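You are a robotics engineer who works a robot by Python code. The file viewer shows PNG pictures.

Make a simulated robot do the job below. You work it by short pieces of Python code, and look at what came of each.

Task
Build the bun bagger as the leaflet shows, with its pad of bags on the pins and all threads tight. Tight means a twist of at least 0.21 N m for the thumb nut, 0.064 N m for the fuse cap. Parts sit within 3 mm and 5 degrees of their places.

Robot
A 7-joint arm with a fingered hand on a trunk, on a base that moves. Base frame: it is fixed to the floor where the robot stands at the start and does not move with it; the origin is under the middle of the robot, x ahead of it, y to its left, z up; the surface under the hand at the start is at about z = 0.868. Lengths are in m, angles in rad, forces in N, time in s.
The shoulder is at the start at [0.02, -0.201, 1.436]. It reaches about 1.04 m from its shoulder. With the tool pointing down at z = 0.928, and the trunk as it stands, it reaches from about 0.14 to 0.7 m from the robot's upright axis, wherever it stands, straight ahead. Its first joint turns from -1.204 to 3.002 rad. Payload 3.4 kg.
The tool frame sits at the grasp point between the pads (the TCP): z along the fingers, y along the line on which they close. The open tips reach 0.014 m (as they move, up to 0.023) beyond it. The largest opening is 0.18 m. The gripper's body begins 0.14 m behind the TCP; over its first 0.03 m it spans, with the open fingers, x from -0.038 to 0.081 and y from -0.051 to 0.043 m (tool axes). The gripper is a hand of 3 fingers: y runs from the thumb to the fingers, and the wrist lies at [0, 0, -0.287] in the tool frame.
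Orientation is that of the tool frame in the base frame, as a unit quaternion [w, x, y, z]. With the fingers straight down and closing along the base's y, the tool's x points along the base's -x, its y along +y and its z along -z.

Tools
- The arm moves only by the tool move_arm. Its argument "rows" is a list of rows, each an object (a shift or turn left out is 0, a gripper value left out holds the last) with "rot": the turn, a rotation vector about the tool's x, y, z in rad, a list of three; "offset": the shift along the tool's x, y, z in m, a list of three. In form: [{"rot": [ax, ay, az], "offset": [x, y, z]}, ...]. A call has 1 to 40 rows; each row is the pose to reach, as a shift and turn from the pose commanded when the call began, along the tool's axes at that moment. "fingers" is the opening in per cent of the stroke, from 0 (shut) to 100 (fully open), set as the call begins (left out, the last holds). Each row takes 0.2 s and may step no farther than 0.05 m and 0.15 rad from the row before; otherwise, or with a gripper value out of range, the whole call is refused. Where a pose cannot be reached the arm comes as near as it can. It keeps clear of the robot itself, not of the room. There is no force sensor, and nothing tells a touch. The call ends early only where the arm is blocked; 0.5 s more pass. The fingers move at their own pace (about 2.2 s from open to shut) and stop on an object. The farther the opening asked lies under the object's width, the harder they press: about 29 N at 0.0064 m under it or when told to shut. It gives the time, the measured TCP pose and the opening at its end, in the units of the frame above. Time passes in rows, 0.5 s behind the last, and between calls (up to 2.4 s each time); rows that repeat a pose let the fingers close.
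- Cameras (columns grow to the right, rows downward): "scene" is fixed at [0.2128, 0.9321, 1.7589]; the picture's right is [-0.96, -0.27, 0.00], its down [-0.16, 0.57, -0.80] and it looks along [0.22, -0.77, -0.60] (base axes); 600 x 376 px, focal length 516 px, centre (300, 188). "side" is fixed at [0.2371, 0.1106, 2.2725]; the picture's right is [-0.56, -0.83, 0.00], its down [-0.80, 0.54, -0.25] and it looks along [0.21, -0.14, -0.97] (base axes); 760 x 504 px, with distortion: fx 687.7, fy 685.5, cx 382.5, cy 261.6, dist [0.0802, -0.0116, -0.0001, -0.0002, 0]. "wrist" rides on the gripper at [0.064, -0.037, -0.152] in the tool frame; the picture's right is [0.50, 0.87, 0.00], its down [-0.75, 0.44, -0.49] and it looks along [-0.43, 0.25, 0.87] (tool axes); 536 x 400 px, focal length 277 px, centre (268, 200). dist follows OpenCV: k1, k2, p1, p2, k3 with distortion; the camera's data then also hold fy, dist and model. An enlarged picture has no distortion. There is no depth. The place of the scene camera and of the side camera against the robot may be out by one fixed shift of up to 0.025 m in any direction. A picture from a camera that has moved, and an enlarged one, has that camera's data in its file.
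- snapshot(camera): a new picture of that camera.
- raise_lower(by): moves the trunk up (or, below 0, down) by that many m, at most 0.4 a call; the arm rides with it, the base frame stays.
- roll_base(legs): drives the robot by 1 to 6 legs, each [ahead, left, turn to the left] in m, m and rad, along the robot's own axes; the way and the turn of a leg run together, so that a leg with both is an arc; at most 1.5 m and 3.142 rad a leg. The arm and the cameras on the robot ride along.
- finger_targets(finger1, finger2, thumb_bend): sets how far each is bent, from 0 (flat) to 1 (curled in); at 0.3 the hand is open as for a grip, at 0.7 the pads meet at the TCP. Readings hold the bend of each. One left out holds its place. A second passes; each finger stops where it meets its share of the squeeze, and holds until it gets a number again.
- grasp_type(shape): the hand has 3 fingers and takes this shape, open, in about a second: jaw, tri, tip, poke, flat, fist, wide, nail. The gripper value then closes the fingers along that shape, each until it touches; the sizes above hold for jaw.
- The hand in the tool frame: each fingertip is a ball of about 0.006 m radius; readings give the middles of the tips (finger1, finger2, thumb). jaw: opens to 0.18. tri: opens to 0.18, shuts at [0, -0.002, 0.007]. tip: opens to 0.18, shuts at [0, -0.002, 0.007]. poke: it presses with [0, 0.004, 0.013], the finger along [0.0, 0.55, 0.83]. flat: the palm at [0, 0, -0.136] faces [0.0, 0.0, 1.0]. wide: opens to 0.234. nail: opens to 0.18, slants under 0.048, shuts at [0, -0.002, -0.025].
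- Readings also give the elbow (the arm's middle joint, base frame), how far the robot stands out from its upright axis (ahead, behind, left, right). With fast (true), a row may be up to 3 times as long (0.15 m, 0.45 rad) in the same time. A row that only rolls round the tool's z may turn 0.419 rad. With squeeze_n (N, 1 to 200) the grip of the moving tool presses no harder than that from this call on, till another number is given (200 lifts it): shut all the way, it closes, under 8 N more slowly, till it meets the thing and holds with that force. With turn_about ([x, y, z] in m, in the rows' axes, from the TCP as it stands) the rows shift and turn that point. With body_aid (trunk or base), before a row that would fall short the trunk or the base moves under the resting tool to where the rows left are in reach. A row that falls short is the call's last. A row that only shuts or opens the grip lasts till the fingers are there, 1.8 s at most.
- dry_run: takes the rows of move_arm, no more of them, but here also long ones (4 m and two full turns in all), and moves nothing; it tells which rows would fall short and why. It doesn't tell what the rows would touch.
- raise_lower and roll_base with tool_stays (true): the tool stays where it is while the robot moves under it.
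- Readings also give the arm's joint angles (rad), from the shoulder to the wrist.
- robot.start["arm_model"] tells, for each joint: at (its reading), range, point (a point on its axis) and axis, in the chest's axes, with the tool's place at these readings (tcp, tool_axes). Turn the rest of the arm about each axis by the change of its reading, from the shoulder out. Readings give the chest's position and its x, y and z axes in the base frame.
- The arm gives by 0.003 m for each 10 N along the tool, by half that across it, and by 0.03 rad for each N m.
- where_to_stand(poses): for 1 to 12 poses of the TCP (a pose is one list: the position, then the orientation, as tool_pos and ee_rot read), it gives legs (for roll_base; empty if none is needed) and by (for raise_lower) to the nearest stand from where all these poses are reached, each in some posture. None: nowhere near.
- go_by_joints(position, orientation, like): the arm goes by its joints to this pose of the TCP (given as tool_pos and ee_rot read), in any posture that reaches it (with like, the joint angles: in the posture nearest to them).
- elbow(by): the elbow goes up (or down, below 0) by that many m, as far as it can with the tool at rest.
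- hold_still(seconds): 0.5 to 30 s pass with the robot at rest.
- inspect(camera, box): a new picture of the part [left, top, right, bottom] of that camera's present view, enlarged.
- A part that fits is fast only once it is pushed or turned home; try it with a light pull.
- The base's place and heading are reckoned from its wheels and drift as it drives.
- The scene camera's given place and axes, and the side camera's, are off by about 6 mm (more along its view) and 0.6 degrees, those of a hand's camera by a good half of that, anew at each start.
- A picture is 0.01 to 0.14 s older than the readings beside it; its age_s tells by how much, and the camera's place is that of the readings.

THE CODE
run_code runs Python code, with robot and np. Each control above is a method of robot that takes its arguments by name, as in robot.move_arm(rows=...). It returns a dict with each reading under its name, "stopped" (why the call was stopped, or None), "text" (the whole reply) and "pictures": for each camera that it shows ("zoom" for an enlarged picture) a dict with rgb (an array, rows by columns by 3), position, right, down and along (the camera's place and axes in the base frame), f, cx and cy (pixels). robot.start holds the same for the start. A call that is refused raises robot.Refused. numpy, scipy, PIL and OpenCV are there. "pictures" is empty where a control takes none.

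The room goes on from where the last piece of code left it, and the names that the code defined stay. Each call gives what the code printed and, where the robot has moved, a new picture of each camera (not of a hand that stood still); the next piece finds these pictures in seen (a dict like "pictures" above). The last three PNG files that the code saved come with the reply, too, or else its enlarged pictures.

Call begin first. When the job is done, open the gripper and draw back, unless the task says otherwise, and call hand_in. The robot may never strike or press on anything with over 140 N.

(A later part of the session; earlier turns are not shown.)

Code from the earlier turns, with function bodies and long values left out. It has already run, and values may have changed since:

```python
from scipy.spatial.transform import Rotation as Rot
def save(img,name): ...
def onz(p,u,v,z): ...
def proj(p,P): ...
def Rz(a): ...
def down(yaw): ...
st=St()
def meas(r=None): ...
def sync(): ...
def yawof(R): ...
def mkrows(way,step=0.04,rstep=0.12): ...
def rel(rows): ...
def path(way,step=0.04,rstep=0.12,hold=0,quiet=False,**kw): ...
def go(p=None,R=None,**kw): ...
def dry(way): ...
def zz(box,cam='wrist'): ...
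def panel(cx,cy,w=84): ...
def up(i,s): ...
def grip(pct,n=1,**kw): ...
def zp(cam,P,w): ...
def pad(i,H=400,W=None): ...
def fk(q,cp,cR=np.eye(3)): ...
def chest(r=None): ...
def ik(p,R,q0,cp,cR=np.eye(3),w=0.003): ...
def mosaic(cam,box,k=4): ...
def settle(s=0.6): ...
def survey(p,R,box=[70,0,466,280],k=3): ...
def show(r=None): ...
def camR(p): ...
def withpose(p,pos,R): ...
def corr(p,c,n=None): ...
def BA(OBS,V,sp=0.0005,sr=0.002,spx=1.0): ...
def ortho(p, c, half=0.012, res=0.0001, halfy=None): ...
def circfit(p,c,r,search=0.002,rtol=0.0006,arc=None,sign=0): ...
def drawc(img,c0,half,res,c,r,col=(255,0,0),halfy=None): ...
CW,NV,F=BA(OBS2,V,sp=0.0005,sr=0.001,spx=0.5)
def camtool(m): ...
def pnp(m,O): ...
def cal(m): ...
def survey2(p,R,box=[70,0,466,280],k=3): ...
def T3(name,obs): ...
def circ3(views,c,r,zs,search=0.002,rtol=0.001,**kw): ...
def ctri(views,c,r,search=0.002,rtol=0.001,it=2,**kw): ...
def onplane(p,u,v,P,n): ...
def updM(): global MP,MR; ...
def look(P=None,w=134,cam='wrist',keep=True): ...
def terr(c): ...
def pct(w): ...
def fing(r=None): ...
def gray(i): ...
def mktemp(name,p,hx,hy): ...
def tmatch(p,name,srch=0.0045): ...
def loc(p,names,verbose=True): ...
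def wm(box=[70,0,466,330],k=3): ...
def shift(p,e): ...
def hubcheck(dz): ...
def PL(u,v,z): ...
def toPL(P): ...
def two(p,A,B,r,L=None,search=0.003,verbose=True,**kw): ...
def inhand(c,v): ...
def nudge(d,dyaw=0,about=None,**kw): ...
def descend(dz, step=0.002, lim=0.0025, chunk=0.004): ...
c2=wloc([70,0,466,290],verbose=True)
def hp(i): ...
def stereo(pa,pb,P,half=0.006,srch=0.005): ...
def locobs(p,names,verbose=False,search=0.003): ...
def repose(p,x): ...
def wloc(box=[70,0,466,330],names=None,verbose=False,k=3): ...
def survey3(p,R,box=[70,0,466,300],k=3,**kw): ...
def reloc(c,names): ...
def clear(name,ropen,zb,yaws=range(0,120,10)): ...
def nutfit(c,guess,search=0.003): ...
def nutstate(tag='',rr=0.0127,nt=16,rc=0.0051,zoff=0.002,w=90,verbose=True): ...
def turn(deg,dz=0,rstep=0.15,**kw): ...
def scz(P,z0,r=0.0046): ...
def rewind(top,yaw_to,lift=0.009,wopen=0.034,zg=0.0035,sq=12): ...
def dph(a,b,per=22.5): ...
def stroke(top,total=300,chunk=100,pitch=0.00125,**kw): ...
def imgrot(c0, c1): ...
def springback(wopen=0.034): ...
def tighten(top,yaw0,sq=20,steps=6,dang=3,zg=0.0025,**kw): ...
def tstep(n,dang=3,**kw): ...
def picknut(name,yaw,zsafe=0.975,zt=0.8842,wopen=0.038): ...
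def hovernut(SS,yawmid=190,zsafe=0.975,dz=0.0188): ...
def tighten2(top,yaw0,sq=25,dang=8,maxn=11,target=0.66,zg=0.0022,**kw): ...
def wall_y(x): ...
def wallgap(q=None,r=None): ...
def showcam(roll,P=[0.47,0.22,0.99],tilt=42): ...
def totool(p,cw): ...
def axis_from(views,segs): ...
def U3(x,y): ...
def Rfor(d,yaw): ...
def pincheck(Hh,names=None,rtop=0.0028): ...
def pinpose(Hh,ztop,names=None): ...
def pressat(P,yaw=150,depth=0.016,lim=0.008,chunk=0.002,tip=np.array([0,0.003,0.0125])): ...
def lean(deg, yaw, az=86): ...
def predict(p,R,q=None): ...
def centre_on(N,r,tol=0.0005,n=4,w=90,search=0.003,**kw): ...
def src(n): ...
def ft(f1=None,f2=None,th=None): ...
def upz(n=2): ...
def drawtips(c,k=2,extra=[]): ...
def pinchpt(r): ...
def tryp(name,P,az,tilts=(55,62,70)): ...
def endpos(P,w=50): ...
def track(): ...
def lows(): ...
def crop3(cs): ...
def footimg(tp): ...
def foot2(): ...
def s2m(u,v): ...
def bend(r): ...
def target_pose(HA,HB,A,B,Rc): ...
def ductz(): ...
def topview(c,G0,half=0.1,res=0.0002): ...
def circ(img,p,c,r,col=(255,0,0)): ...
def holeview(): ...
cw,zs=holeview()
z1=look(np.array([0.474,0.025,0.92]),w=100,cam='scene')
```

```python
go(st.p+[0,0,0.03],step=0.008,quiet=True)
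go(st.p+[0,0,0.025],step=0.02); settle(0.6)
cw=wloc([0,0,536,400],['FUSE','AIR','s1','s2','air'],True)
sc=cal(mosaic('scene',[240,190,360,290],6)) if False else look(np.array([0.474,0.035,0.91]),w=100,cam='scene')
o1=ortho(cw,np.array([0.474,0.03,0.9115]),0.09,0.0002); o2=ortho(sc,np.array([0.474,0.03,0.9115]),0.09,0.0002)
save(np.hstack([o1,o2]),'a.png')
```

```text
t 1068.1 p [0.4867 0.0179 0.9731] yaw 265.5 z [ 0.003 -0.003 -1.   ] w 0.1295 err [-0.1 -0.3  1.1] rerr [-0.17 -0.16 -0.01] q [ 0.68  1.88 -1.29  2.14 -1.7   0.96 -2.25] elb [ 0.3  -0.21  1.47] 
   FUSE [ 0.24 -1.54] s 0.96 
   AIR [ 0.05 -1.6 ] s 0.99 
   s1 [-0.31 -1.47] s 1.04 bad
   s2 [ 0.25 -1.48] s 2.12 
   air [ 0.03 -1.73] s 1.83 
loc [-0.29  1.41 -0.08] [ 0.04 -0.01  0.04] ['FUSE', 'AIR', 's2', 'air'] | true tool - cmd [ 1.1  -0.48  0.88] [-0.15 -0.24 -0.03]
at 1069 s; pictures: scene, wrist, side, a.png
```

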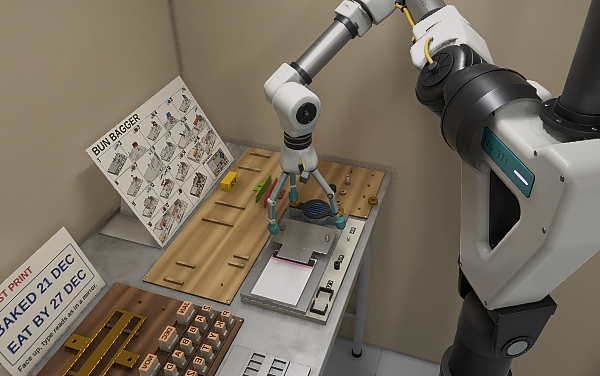

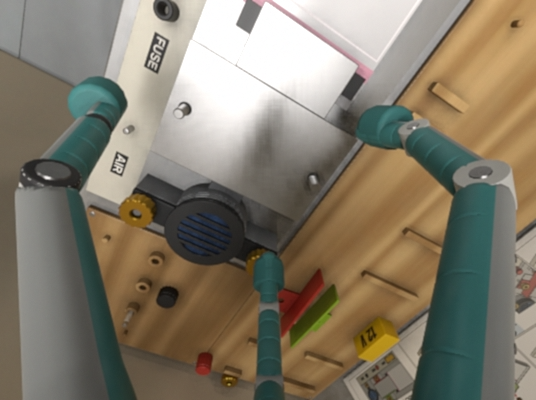

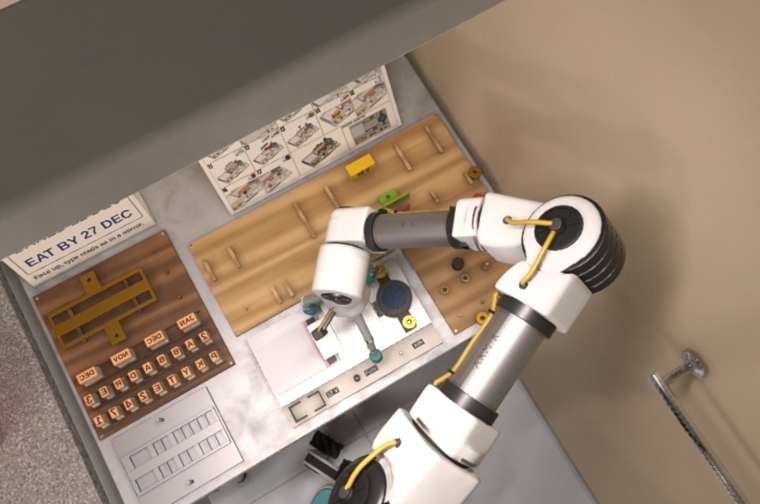

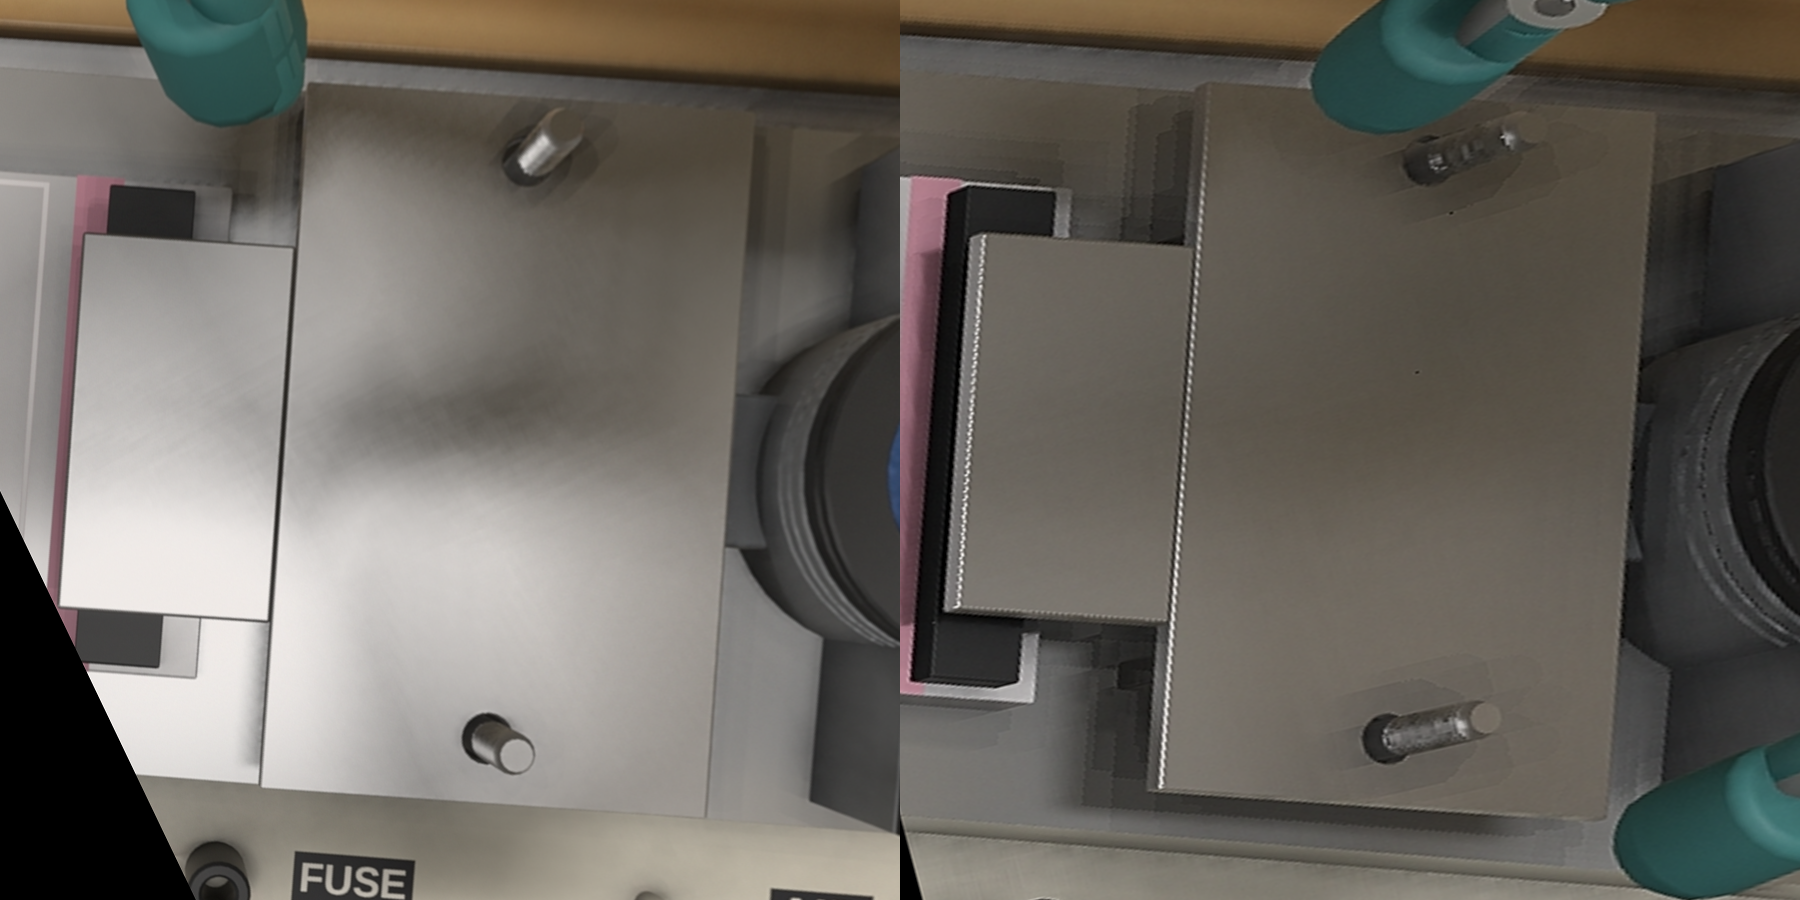

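```python
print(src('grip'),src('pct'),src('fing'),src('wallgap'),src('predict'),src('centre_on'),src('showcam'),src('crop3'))
robot.grasp_type(shape='jaw')
go([0.56,-0.08,0.985],down(265.4),fingers=30,squeeze_n=6,quiet=True)
go([0.64,-0.18,0.955],down(265.4)); settle(0.6)
print(wallgap())
c1=wm([60,0,476,330],3)
save(c1['rgb'],'b.png')
sc=look(np.array([0.635,-0.18,0.88]),w=80,cam='scene'); save(sc['rgb'],'a.png')
```

```text
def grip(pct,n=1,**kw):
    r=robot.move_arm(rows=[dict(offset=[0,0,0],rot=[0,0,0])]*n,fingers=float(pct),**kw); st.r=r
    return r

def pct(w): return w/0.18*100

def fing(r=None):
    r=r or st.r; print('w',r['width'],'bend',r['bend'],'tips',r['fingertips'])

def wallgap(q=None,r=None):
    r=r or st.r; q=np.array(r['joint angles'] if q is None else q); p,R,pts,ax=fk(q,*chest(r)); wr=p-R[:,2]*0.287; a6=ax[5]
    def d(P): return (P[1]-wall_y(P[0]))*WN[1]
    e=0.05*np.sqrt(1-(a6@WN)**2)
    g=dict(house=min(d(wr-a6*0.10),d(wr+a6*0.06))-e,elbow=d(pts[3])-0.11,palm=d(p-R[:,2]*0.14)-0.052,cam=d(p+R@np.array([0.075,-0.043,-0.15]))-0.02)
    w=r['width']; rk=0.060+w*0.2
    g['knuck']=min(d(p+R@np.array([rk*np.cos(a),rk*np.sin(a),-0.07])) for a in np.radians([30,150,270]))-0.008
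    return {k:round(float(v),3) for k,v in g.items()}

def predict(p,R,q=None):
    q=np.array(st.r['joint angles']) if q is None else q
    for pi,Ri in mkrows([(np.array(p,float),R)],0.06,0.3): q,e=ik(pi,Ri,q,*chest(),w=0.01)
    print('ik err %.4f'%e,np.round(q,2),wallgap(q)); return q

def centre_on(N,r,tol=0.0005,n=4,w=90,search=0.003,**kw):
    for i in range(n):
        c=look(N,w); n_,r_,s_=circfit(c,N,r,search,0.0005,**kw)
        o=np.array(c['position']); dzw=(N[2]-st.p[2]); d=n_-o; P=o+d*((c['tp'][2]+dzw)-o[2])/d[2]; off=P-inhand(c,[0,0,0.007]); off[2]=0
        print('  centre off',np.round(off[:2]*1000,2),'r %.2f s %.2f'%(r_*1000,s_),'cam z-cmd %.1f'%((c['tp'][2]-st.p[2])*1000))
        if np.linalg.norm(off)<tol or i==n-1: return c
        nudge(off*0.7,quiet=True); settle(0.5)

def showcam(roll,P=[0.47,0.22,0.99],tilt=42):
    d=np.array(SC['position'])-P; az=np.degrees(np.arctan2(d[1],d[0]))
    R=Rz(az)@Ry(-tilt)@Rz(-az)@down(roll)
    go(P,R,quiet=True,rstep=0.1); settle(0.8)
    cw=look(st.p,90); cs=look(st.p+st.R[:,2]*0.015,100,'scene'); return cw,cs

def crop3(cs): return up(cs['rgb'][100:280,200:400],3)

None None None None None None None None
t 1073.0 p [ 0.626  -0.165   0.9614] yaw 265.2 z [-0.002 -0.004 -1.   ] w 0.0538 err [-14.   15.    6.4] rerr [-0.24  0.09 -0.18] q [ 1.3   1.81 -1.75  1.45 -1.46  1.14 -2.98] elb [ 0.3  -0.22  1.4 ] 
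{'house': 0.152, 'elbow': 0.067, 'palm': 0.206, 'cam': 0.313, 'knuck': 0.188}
at 1074 s; pictures: scene, wrist, side, b.png, a.png
```

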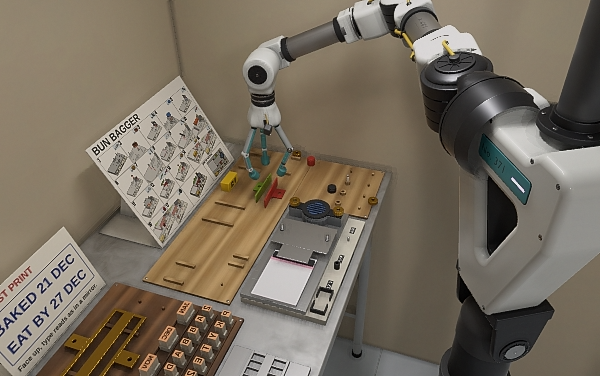

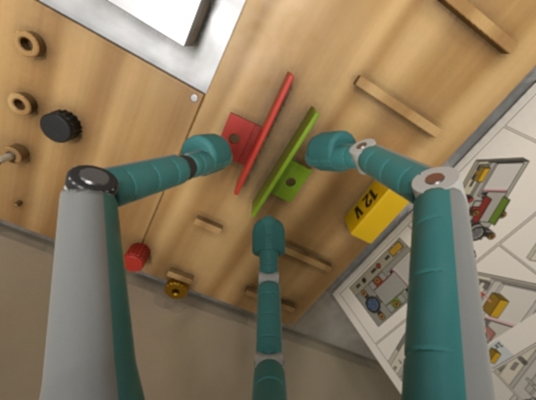

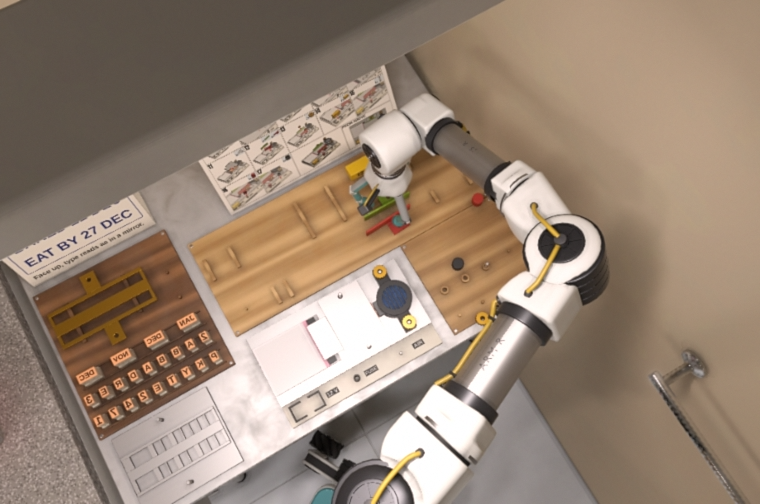

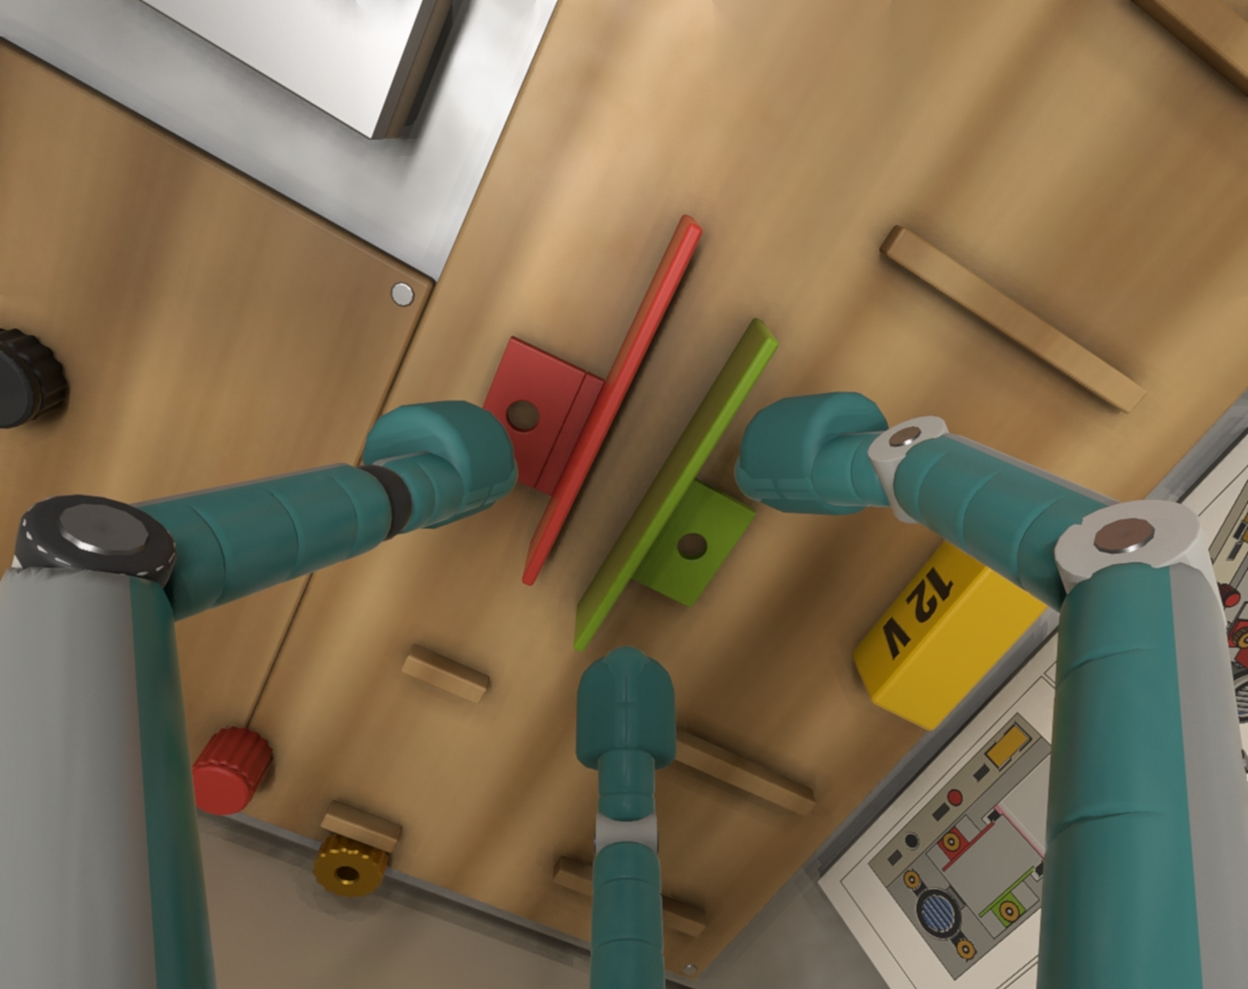

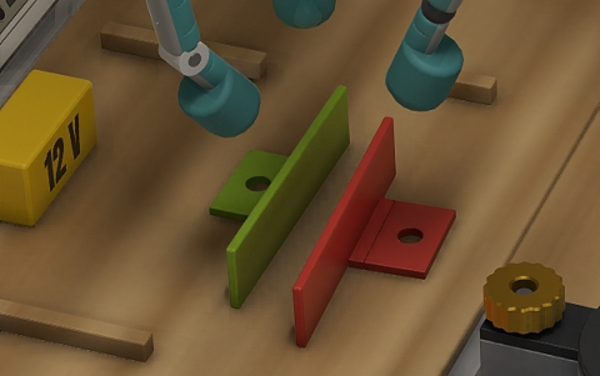

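```python
show(); 
r=go([0.64,-0.17,0.965],down(180),rstep=0.3,quiet=True)
go([0.64,-0.18,0.955],down(85.4),rstep=0.3); settle(0.8); show()
print(wallgap())
c2=wm([60,0,476,330],3)
save(c2['rgb'],'b.png')
sd=look(np.array([0.635,-0.18,0.88]),w=100,cam='scene')
for n in ('redH','grnH'): ctri([c1,c2],F[n],0.005,0.003)
save(np.hstack([ortho(c,np.array([0.632,-0.17,0.8925]),0.045,0.0002,0.075) for c in (c1,c2)]),'a.png')
```

```text
t 1073.5 p [ 0.6262 -0.165   0.9612] yaw 265.2 z [-0.    -0.006 -1.   ] w 0.0538 err [-13.8  15.    6.2] rerr [-0.32  0.01 -0.18] q [ 1.3   1.81 -1.75  1.45 -1.46  1.14 -2.98] elb [ 0.3  -0.21  1.4 ] 
Traceback (most recent call last):
  File "code187", line 2, in <module>
    r=go([0.64,-0.17,0.965],down(180),rstep=0.3,quiet=True)
  File "code4", line 54, in go
    return path([(st.p if p is None else np.array(p,float), st.R if R is None else R)],**kw)
  File "code4", line 46, in path
    r=robot.move_arm(rows=rel(ch),**kw); st.r=r
Refused: row 1 steps farther than a row can; nothing moved
at 1074 s; pictures: scene, wrist, side
```

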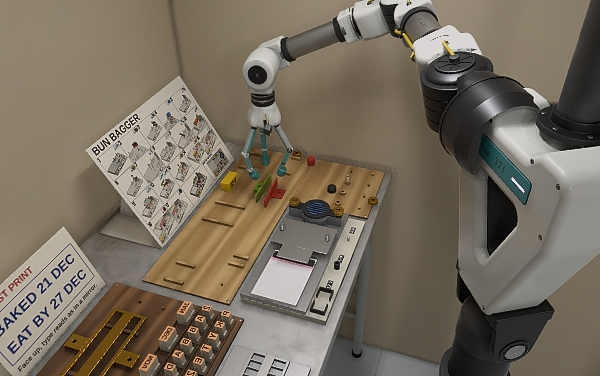

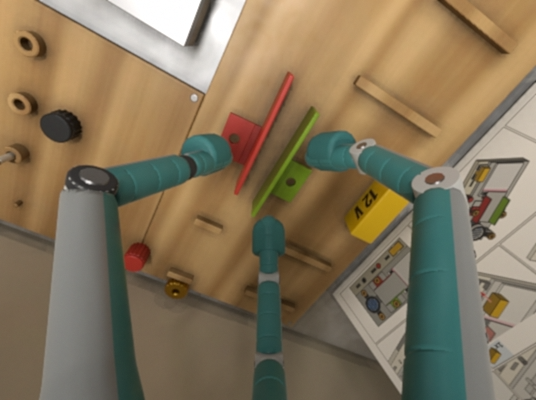

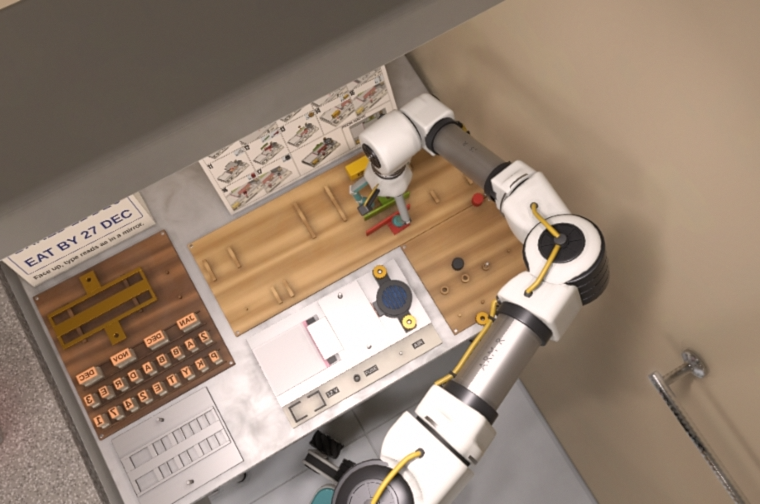

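```python
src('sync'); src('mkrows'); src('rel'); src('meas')
r=robot.move_arm(rows=[dict(offset=[0,0,0],rot=[0,0,0.3])]); st.r=r; print(r['text'])
```

```text
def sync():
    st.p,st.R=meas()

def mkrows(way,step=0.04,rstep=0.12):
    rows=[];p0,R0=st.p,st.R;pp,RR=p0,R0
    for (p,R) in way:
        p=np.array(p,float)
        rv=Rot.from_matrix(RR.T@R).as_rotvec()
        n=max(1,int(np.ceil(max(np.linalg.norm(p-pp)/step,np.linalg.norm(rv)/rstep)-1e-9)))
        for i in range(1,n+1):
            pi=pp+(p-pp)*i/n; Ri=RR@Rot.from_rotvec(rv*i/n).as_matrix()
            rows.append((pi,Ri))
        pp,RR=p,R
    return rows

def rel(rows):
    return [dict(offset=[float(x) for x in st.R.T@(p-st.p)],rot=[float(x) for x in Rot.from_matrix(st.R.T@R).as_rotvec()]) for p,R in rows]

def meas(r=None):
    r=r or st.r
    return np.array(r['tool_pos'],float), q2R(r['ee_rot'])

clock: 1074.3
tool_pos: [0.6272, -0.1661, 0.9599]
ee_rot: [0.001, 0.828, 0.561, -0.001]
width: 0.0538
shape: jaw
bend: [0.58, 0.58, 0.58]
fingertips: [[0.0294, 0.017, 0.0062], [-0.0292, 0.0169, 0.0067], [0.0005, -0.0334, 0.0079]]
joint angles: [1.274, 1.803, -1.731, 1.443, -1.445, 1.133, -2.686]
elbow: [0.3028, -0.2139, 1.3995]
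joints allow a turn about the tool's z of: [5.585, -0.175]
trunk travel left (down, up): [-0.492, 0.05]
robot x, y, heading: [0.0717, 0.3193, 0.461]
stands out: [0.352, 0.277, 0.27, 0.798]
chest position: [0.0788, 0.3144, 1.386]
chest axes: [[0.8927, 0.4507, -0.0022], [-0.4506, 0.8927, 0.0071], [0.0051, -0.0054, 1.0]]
at 1074 s; pictures: scene, wrist, side
```

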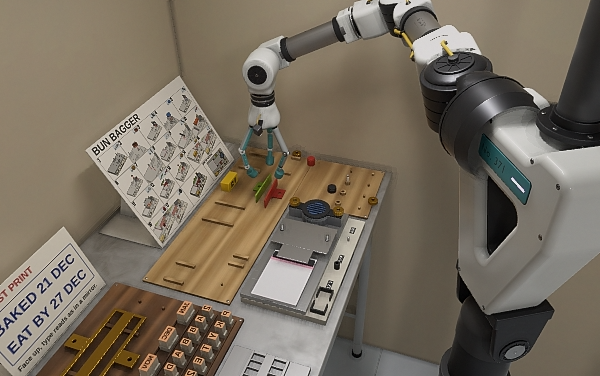

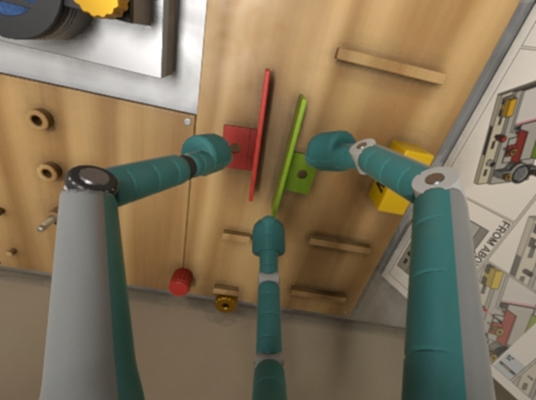

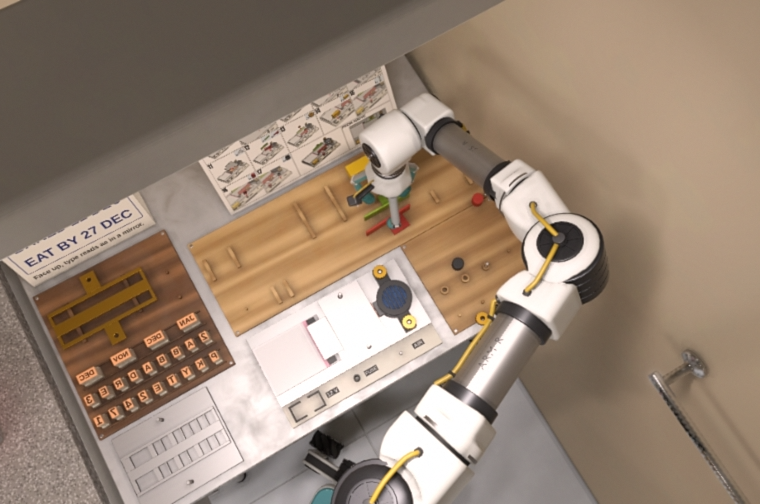

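```python
sync(); E=[]
def acc():
    p,R=meas(); E.append(np.r_[p-st.p,Rot.from_matrix(R@st.R.T).as_rotvec()])
go([0.635,-0.17,0.96],down(225),quiet=True); settle(0.5); acc()
for y in (200,175,150,125,105,85.4):
    go(None,down(y),rstep=0.25,quiet=True); settle(0.5); acc()
    if y==175: c3=wm([60,0,476,330],3)
E=np.array(E); print(np.round(E[:,:3]*1000,1),np.round(np.degrees(E[:,3:]),2),sep='\n')
show(); print(wallgap())
c2=wm([60,0,476,330],3)
save(c2['rgb'],'b.png')
for n in ('redH','grnH'): ctri([c1,c2,c3],F[n],0.005,0.003)
save(np.hstack([ortho(c,np.array([0.632,-0.17,0.8925]),0.045,0.0002,0.075) for c in (c1,c2)]),'a.png')
```

```text
[[ 1.1  0.5 -1. ]
 [-0.1  1.2  0.5]
 [-0.1  1.5  0.1]
 [ 0.   1.  -1. ]
 [-0.7  0.7  0.5]
 [-0.7  1.  -0.6]
 [ 0.5  2.   1.7]]
[[ 0.04 -0.11 -0.08]
 [ 0.13 -0.09  0.04]
 [ 0.23  0.1   0.07]
 [ 0.28  0.16 -0.02]
 [ 0.05  0.1  -0.03]
 [ 0.16  0.02  0.11]
 [ 0.17  0.16 -0.02]]
t 1084.4 p [ 0.6355 -0.168   0.9617] yaw 85.4 z [-0.003  0.003 -1.   ] w 0.0538 err [0.5 2.  1.7] rerr [ 0.17  0.16 -0.02] q [ 1.09  1.79 -1.59  1.41 -1.38  1.11  0.12] elb [ 0.31 -0.21  1.4 ] 
{'house': 0.148, 'elbow': 0.072, 'palm': 0.201, 'cam': 0.157, 'knuck': 0.184}
[ 0.5993 -0.1765  0.8713] r [4.92, 4.8, 4.83] [[-1.3, 0.4], [-1.0, 0.1], [-0.2, -0.3]]
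[ 0.6647 -0.1928  0.8716] r [4.8, 4.94, 4.87] [[-2.1, 0.1], [-2.9, -0.4], [-0.6, 0.5]]
at 1084 s; pictures: scene, wrist, side, b.png, a.png
```

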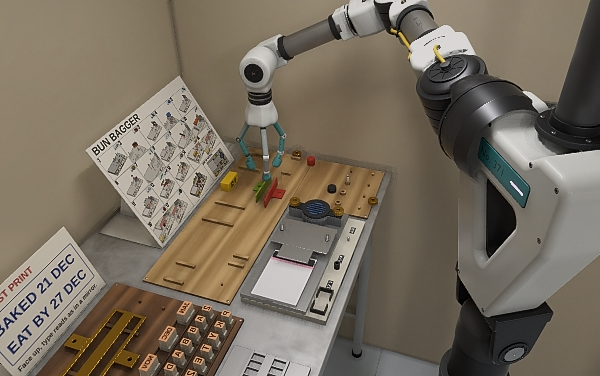

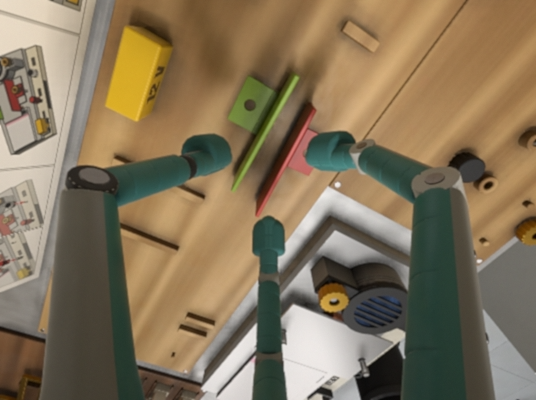

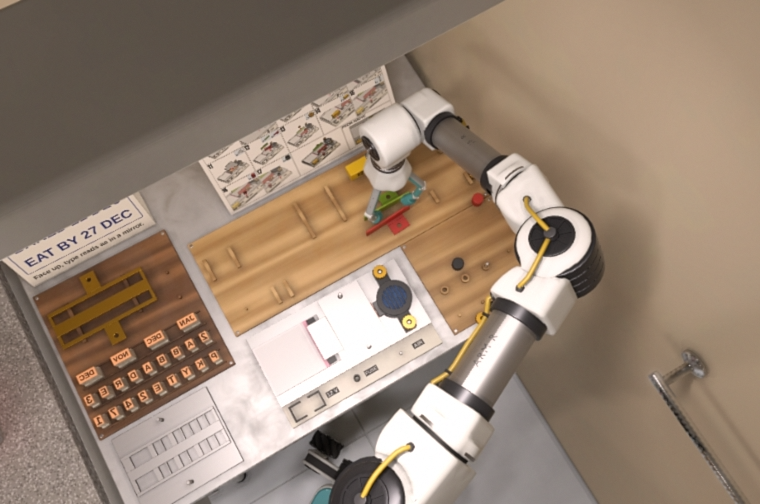

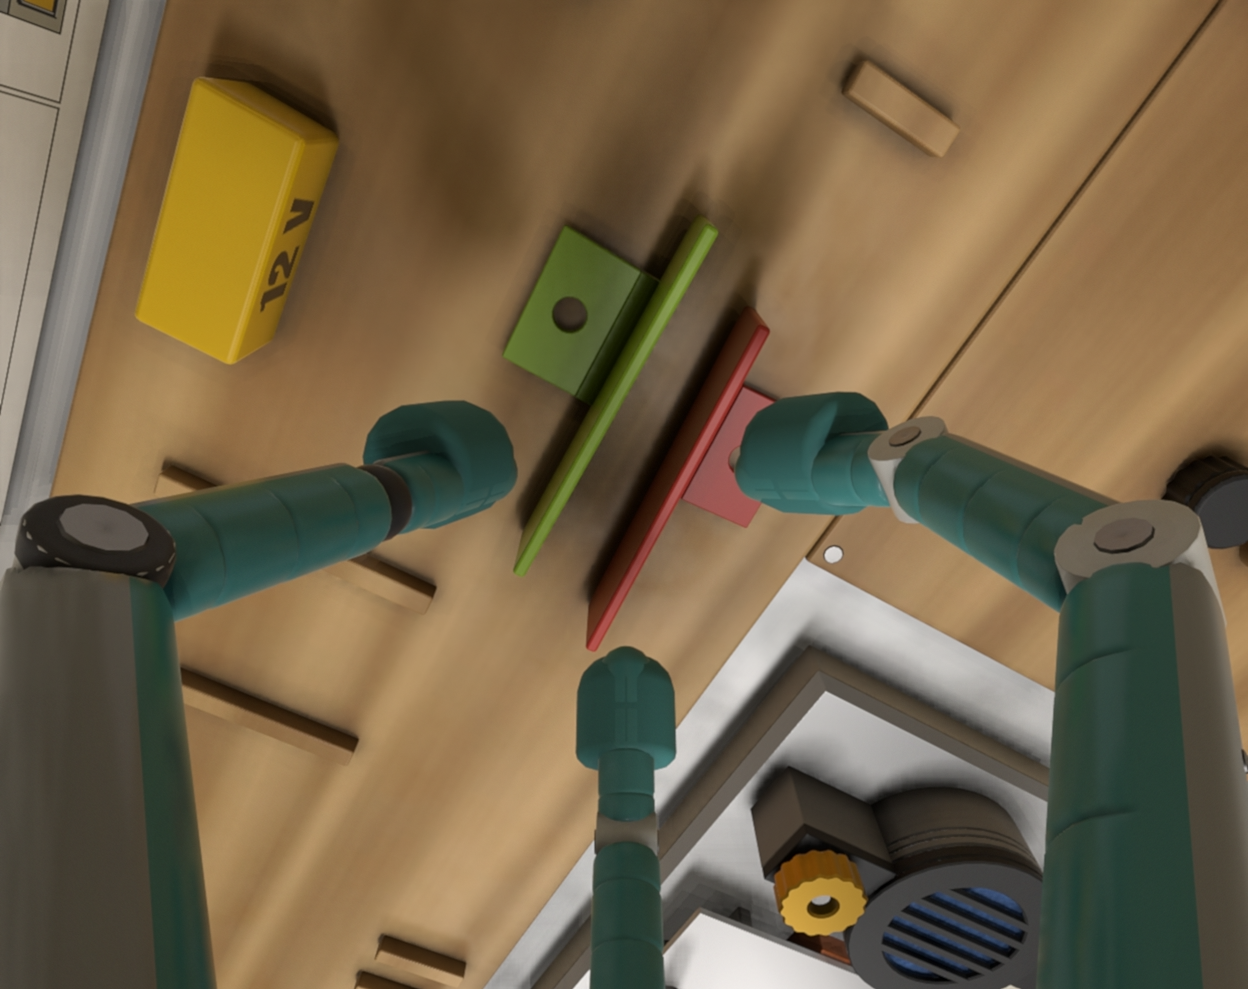

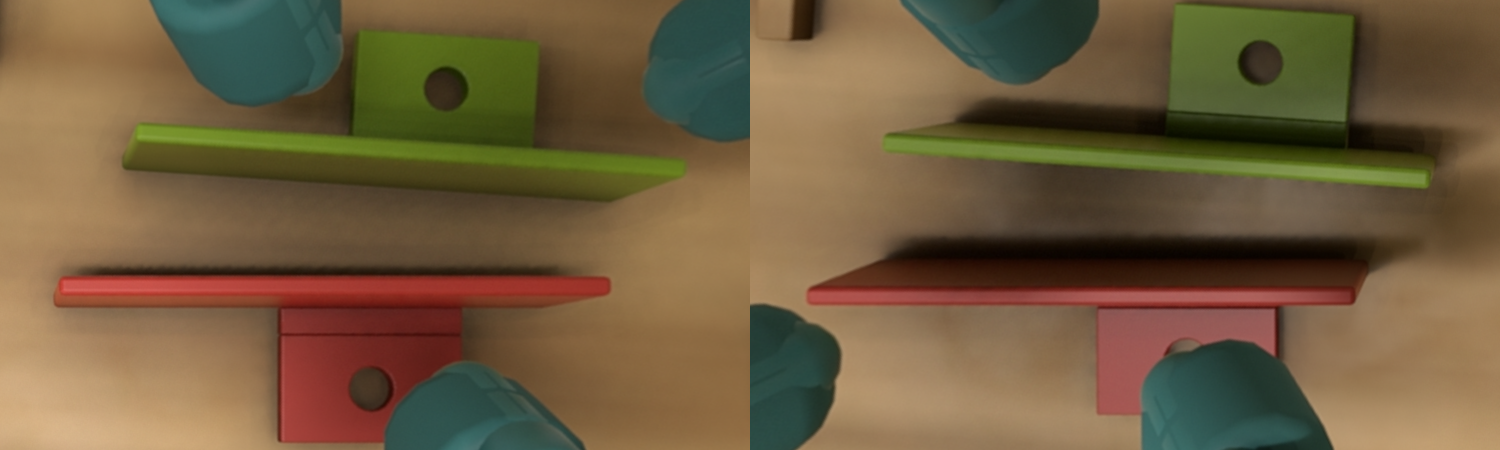

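```python
st.p=st.p+[0.0002,0.0015,-0.0004]; st.R=Rot.from_rotvec(np.radians([0.15,0.05,0])).as_matrix()@st.R
F['grnH']=np.array([0.6645,-0.1925,0.8715]); F['redH']=np.array([0.5991,-0.1763,0.8715])
Wg=np.array([0.6455,-0.1805,0.892]); Rg=down(86.2)
pg=Wg+Rg[:,1]*0.0035-[0.0009,-0.0006,0]
go([pg[0],pg[1],0.935],Rg,fingers=11,quiet=True); go([pg[0],pg[1],0.912],Rg,step=0.01); settle(0.8); fing()
c=wm([120,40,416,300],4)
o=topview(c,np.array([0.6455,-0.18,0.892]),0.065,0.00015)
save(o,'a.png'); print(upz()); print(circfit(c,F['grnH'],0.005,0.003))
```

```text
t 1086.5 p [ 0.6415 -0.1801  0.9122] yaw 85.8 z [-0.002 -0.004 -1.   ] w 0.0204 err [ 0.4 -0.4  0.2] rerr [-0.24  0.09 -0.41] q [ 1.04  1.72 -1.67  1.32 -1.32  1.    0.06] elb [ 0.34 -0.2   1.39] 
w 0.0204 bend [0.66, 0.66, 0.66] tips [[0.0144, 0.0074, 0.0073], [-0.0142, 0.0078, 0.0066], [0.0006, -0.0158, 0.0066]]
[ 0.00210676 -0.00067807 -0.00099672]
(array([ 0.66581861, -0.19223879,  0.8715    ]), np.float64(0.004758148558381902), np.float64(1.6471279859542847))
at 1087 s; pictures: scene, wrist, side, a.png
```

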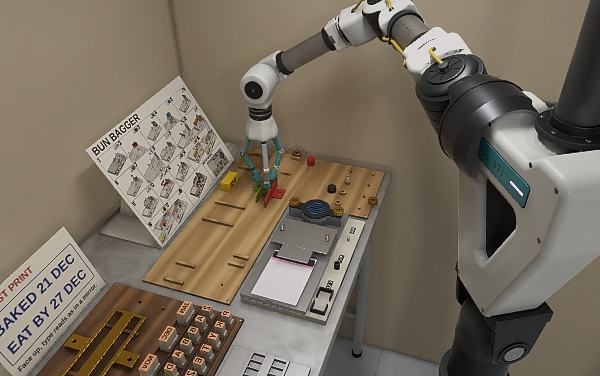

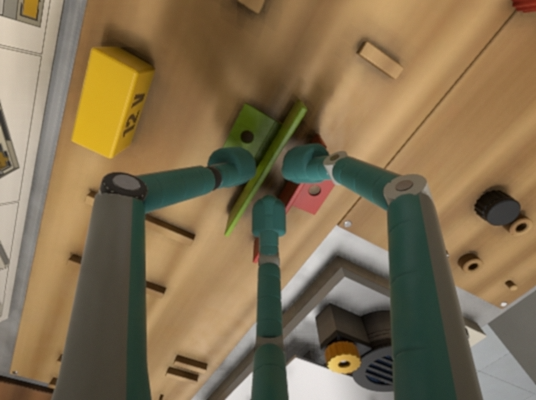

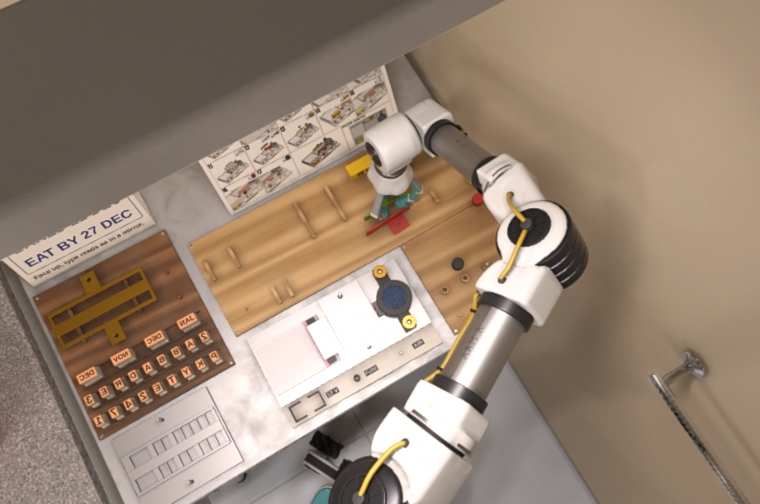

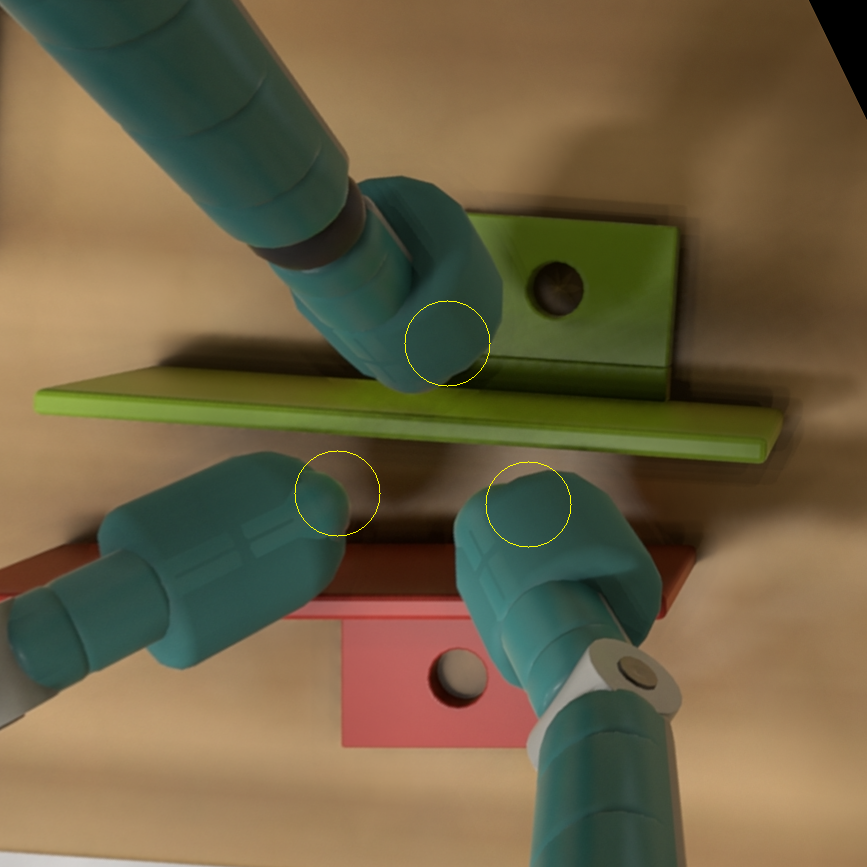

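```python
nudge([-0.0005,0,0],quiet=True)
descend(0.018,step=0.004,lim=0.002,chunk=0.009)
grip(0,n=8,squeeze_n=6); fing(); settle(0.6); fing()
nudge([0,0,0.008],step=0.002); settle(0.6); fing()
c=wm([120,40,416,300],4)
o=topview(c,np.array([0.6455,-0.18,0.900]),0.065,0.00015)
save(o,'a.png')
sc=look(np.array([0.645,-0.18,0.89]),w=70,cam='scene'); save(sc['rgb'],'b.png')
```

```text
z cmd 0.9030 held up -0.5 mm, xy err [ 1.8 -0.1] rot [-0.24  0.06 -0.27] w 0.0204
  z cmd 0.8940 held up 0.9 mm, xy err [ 1.3 -2. ] rot [-0.31  0.13 -0.36] w 0.0204
w 0.0048 bend [0.7, 0.7, 0.68] tips [[0.0054, 0.0034, 0.0058], [-0.0037, 0.0043, 0.0065], [-0.0006, -0.0089, 0.0071]]
w 0.0053 bend [0.7, 0.7, 0.68] tips [[0.006, 0.0032, 0.0058], [-0.0047, 0.0025, 0.0056], [-0.0006, -0.0089, 0.0071]]
t 1094.4 p [ 0.6399 -0.1794  0.9033] yaw 85.8 z [-0.002 -0.004 -1.   ] w 0.0051 err [-0.7  0.3  1.3] rerr [-0.24  0.09 -0.41] q [ 1.03  1.71 -1.68  1.31 -1.31  0.97  0.06] elb [ 0.34 -0.2   1.39] 
w 0.0051 bend [0.7, 0.7, 0.68] tips [[0.0047, 0.0038, 0.006], [-0.0035, 0.0036, 0.0072], [-0.0006, -0.0089, 0.0071]]
at 1095 s; pictures: scene, wrist, side, a.png, b.png
```

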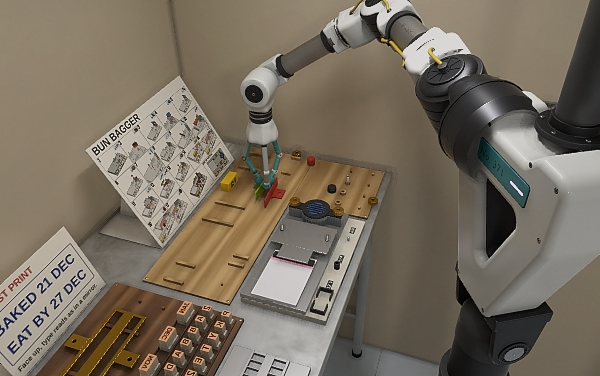

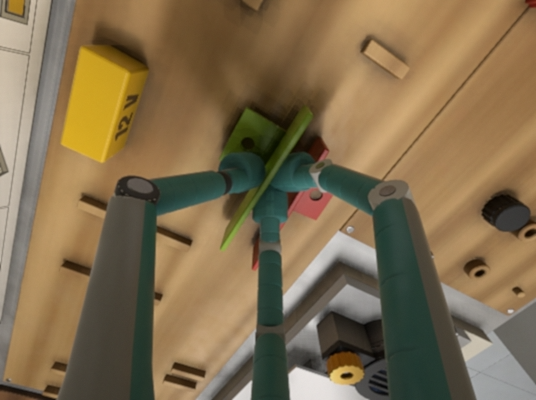

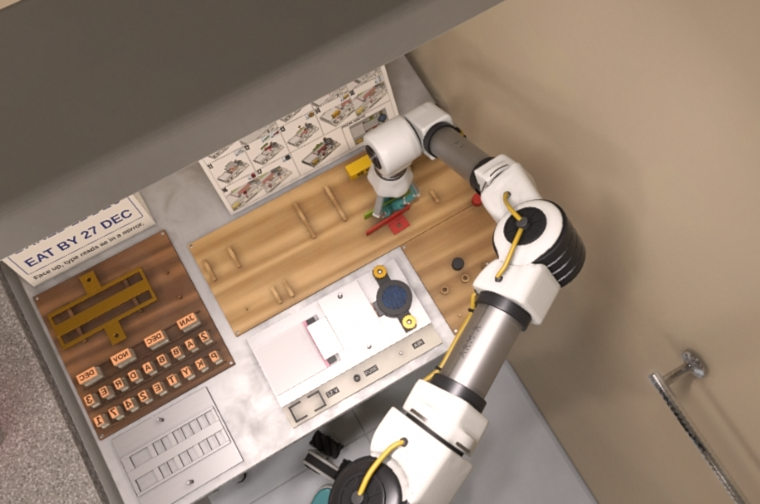

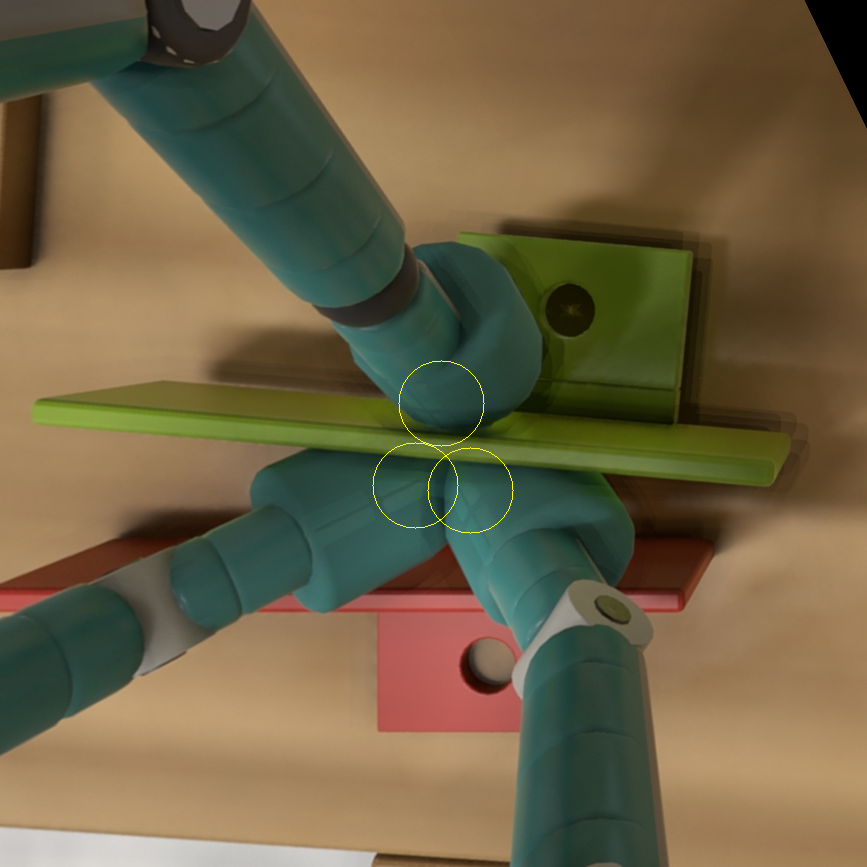

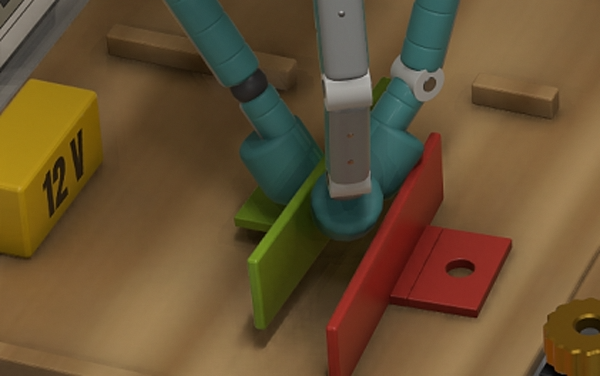

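```python
def guide_meas(c,Hh,zt=0.0228):
    # hole in the tool frame, wall direction from an ortho
    ct=totool(c,c)
    h,r_,s_=circfit(c,inhand(c,Hh),0.0049,0.003,0.0004); hh=c['tR'].T@(h-c['tp'])
    print('hole',np.round(h,4),'tool',np.round(hh*1000,1),'r %.2f s %.2f'%(r_*1e3,s_)); return h,hh
h0=onz(c,*proj(c,np.array([0.6455+0.065-310*0.00015,-0.18+0.065-570*0.00015,0.900]))[0],c['tp'][2]-0.0228)
h,Hh=guide_meas(c,c['tR'].T@(h0-c['tp']))
Rt=Rz(0.45)@st.R
pt=F['s1']-Rt@Hh-[0.0009,-0.0006,0]
path([(st.p+[0,0,0.03],st.R),(np.array([st.p[0],st.p[1],0.978]),st.R),(np.array([pt[0],pt[1],0.978]),Rt)],step=0.016,quiet=True)
go([pt[0],pt[1],0.962],step=0.008); settle(0.7); fing()
cw=wloc([0,0,536,400],['FUSE','AIR','s2','air','V12'],True)
h,Hh=guide_meas(cw,Hh); print((h-F['s1'])*1000)
save(cw['rgb'],'a.png')
sc=look(F['s1'],w=70,cam='scene'); save(sc['rgb'],'b.png')
```

```text
hole [ 0.6623 -0.1936  0.8797] tool [ 10.8 -22.2  22.8] r 4.70 s 1.45
t 1100.9 p [0.5087 0.0257 0.9633] yaw 86.3 z [ 0.     0.003 -1.   ] w 0.0051 err [-0.4 -0.5  1.3] rerr [ 0.16 -0.   -0.38] q [ 1.01  1.82 -1.5   2.09 -1.7   1.09  0.84] elb [ 0.31 -0.21  1.42] 
w 0.0051 bend [0.7, 0.7, 0.68] tips [[0.0047, 0.0038, 0.006], [-0.0035, 0.0036, 0.0072], [-0.0006, -0.0089, 0.0071]]
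   FUSE [-3.41  0.77] s 0.18 bad
   AIR [0.02 0.68] s 0.33 bad
   s2 [ 3.01 -3.19] s 1.11 bad
   air [-0.31  0.65] s 1.79 
   V12 [-0.28  0.68] s 1.00 
loc [ 0.22 -0.58 -0.07] [-0.01 -0.    0.01] ['air', 'V12'] | true tool - cmd [ 1.   -0.47  0.92] [ 0.25  0.05 -0.37]
hole [0.5313 0.0135 0.94  ] tool [ 10.9 -22.   22.8] r 4.79 s 1.47
[-0.2112168   0.04080715 10.69367941]
at 1102 s; pictures: scene, wrist, side, a.png, b.png
```

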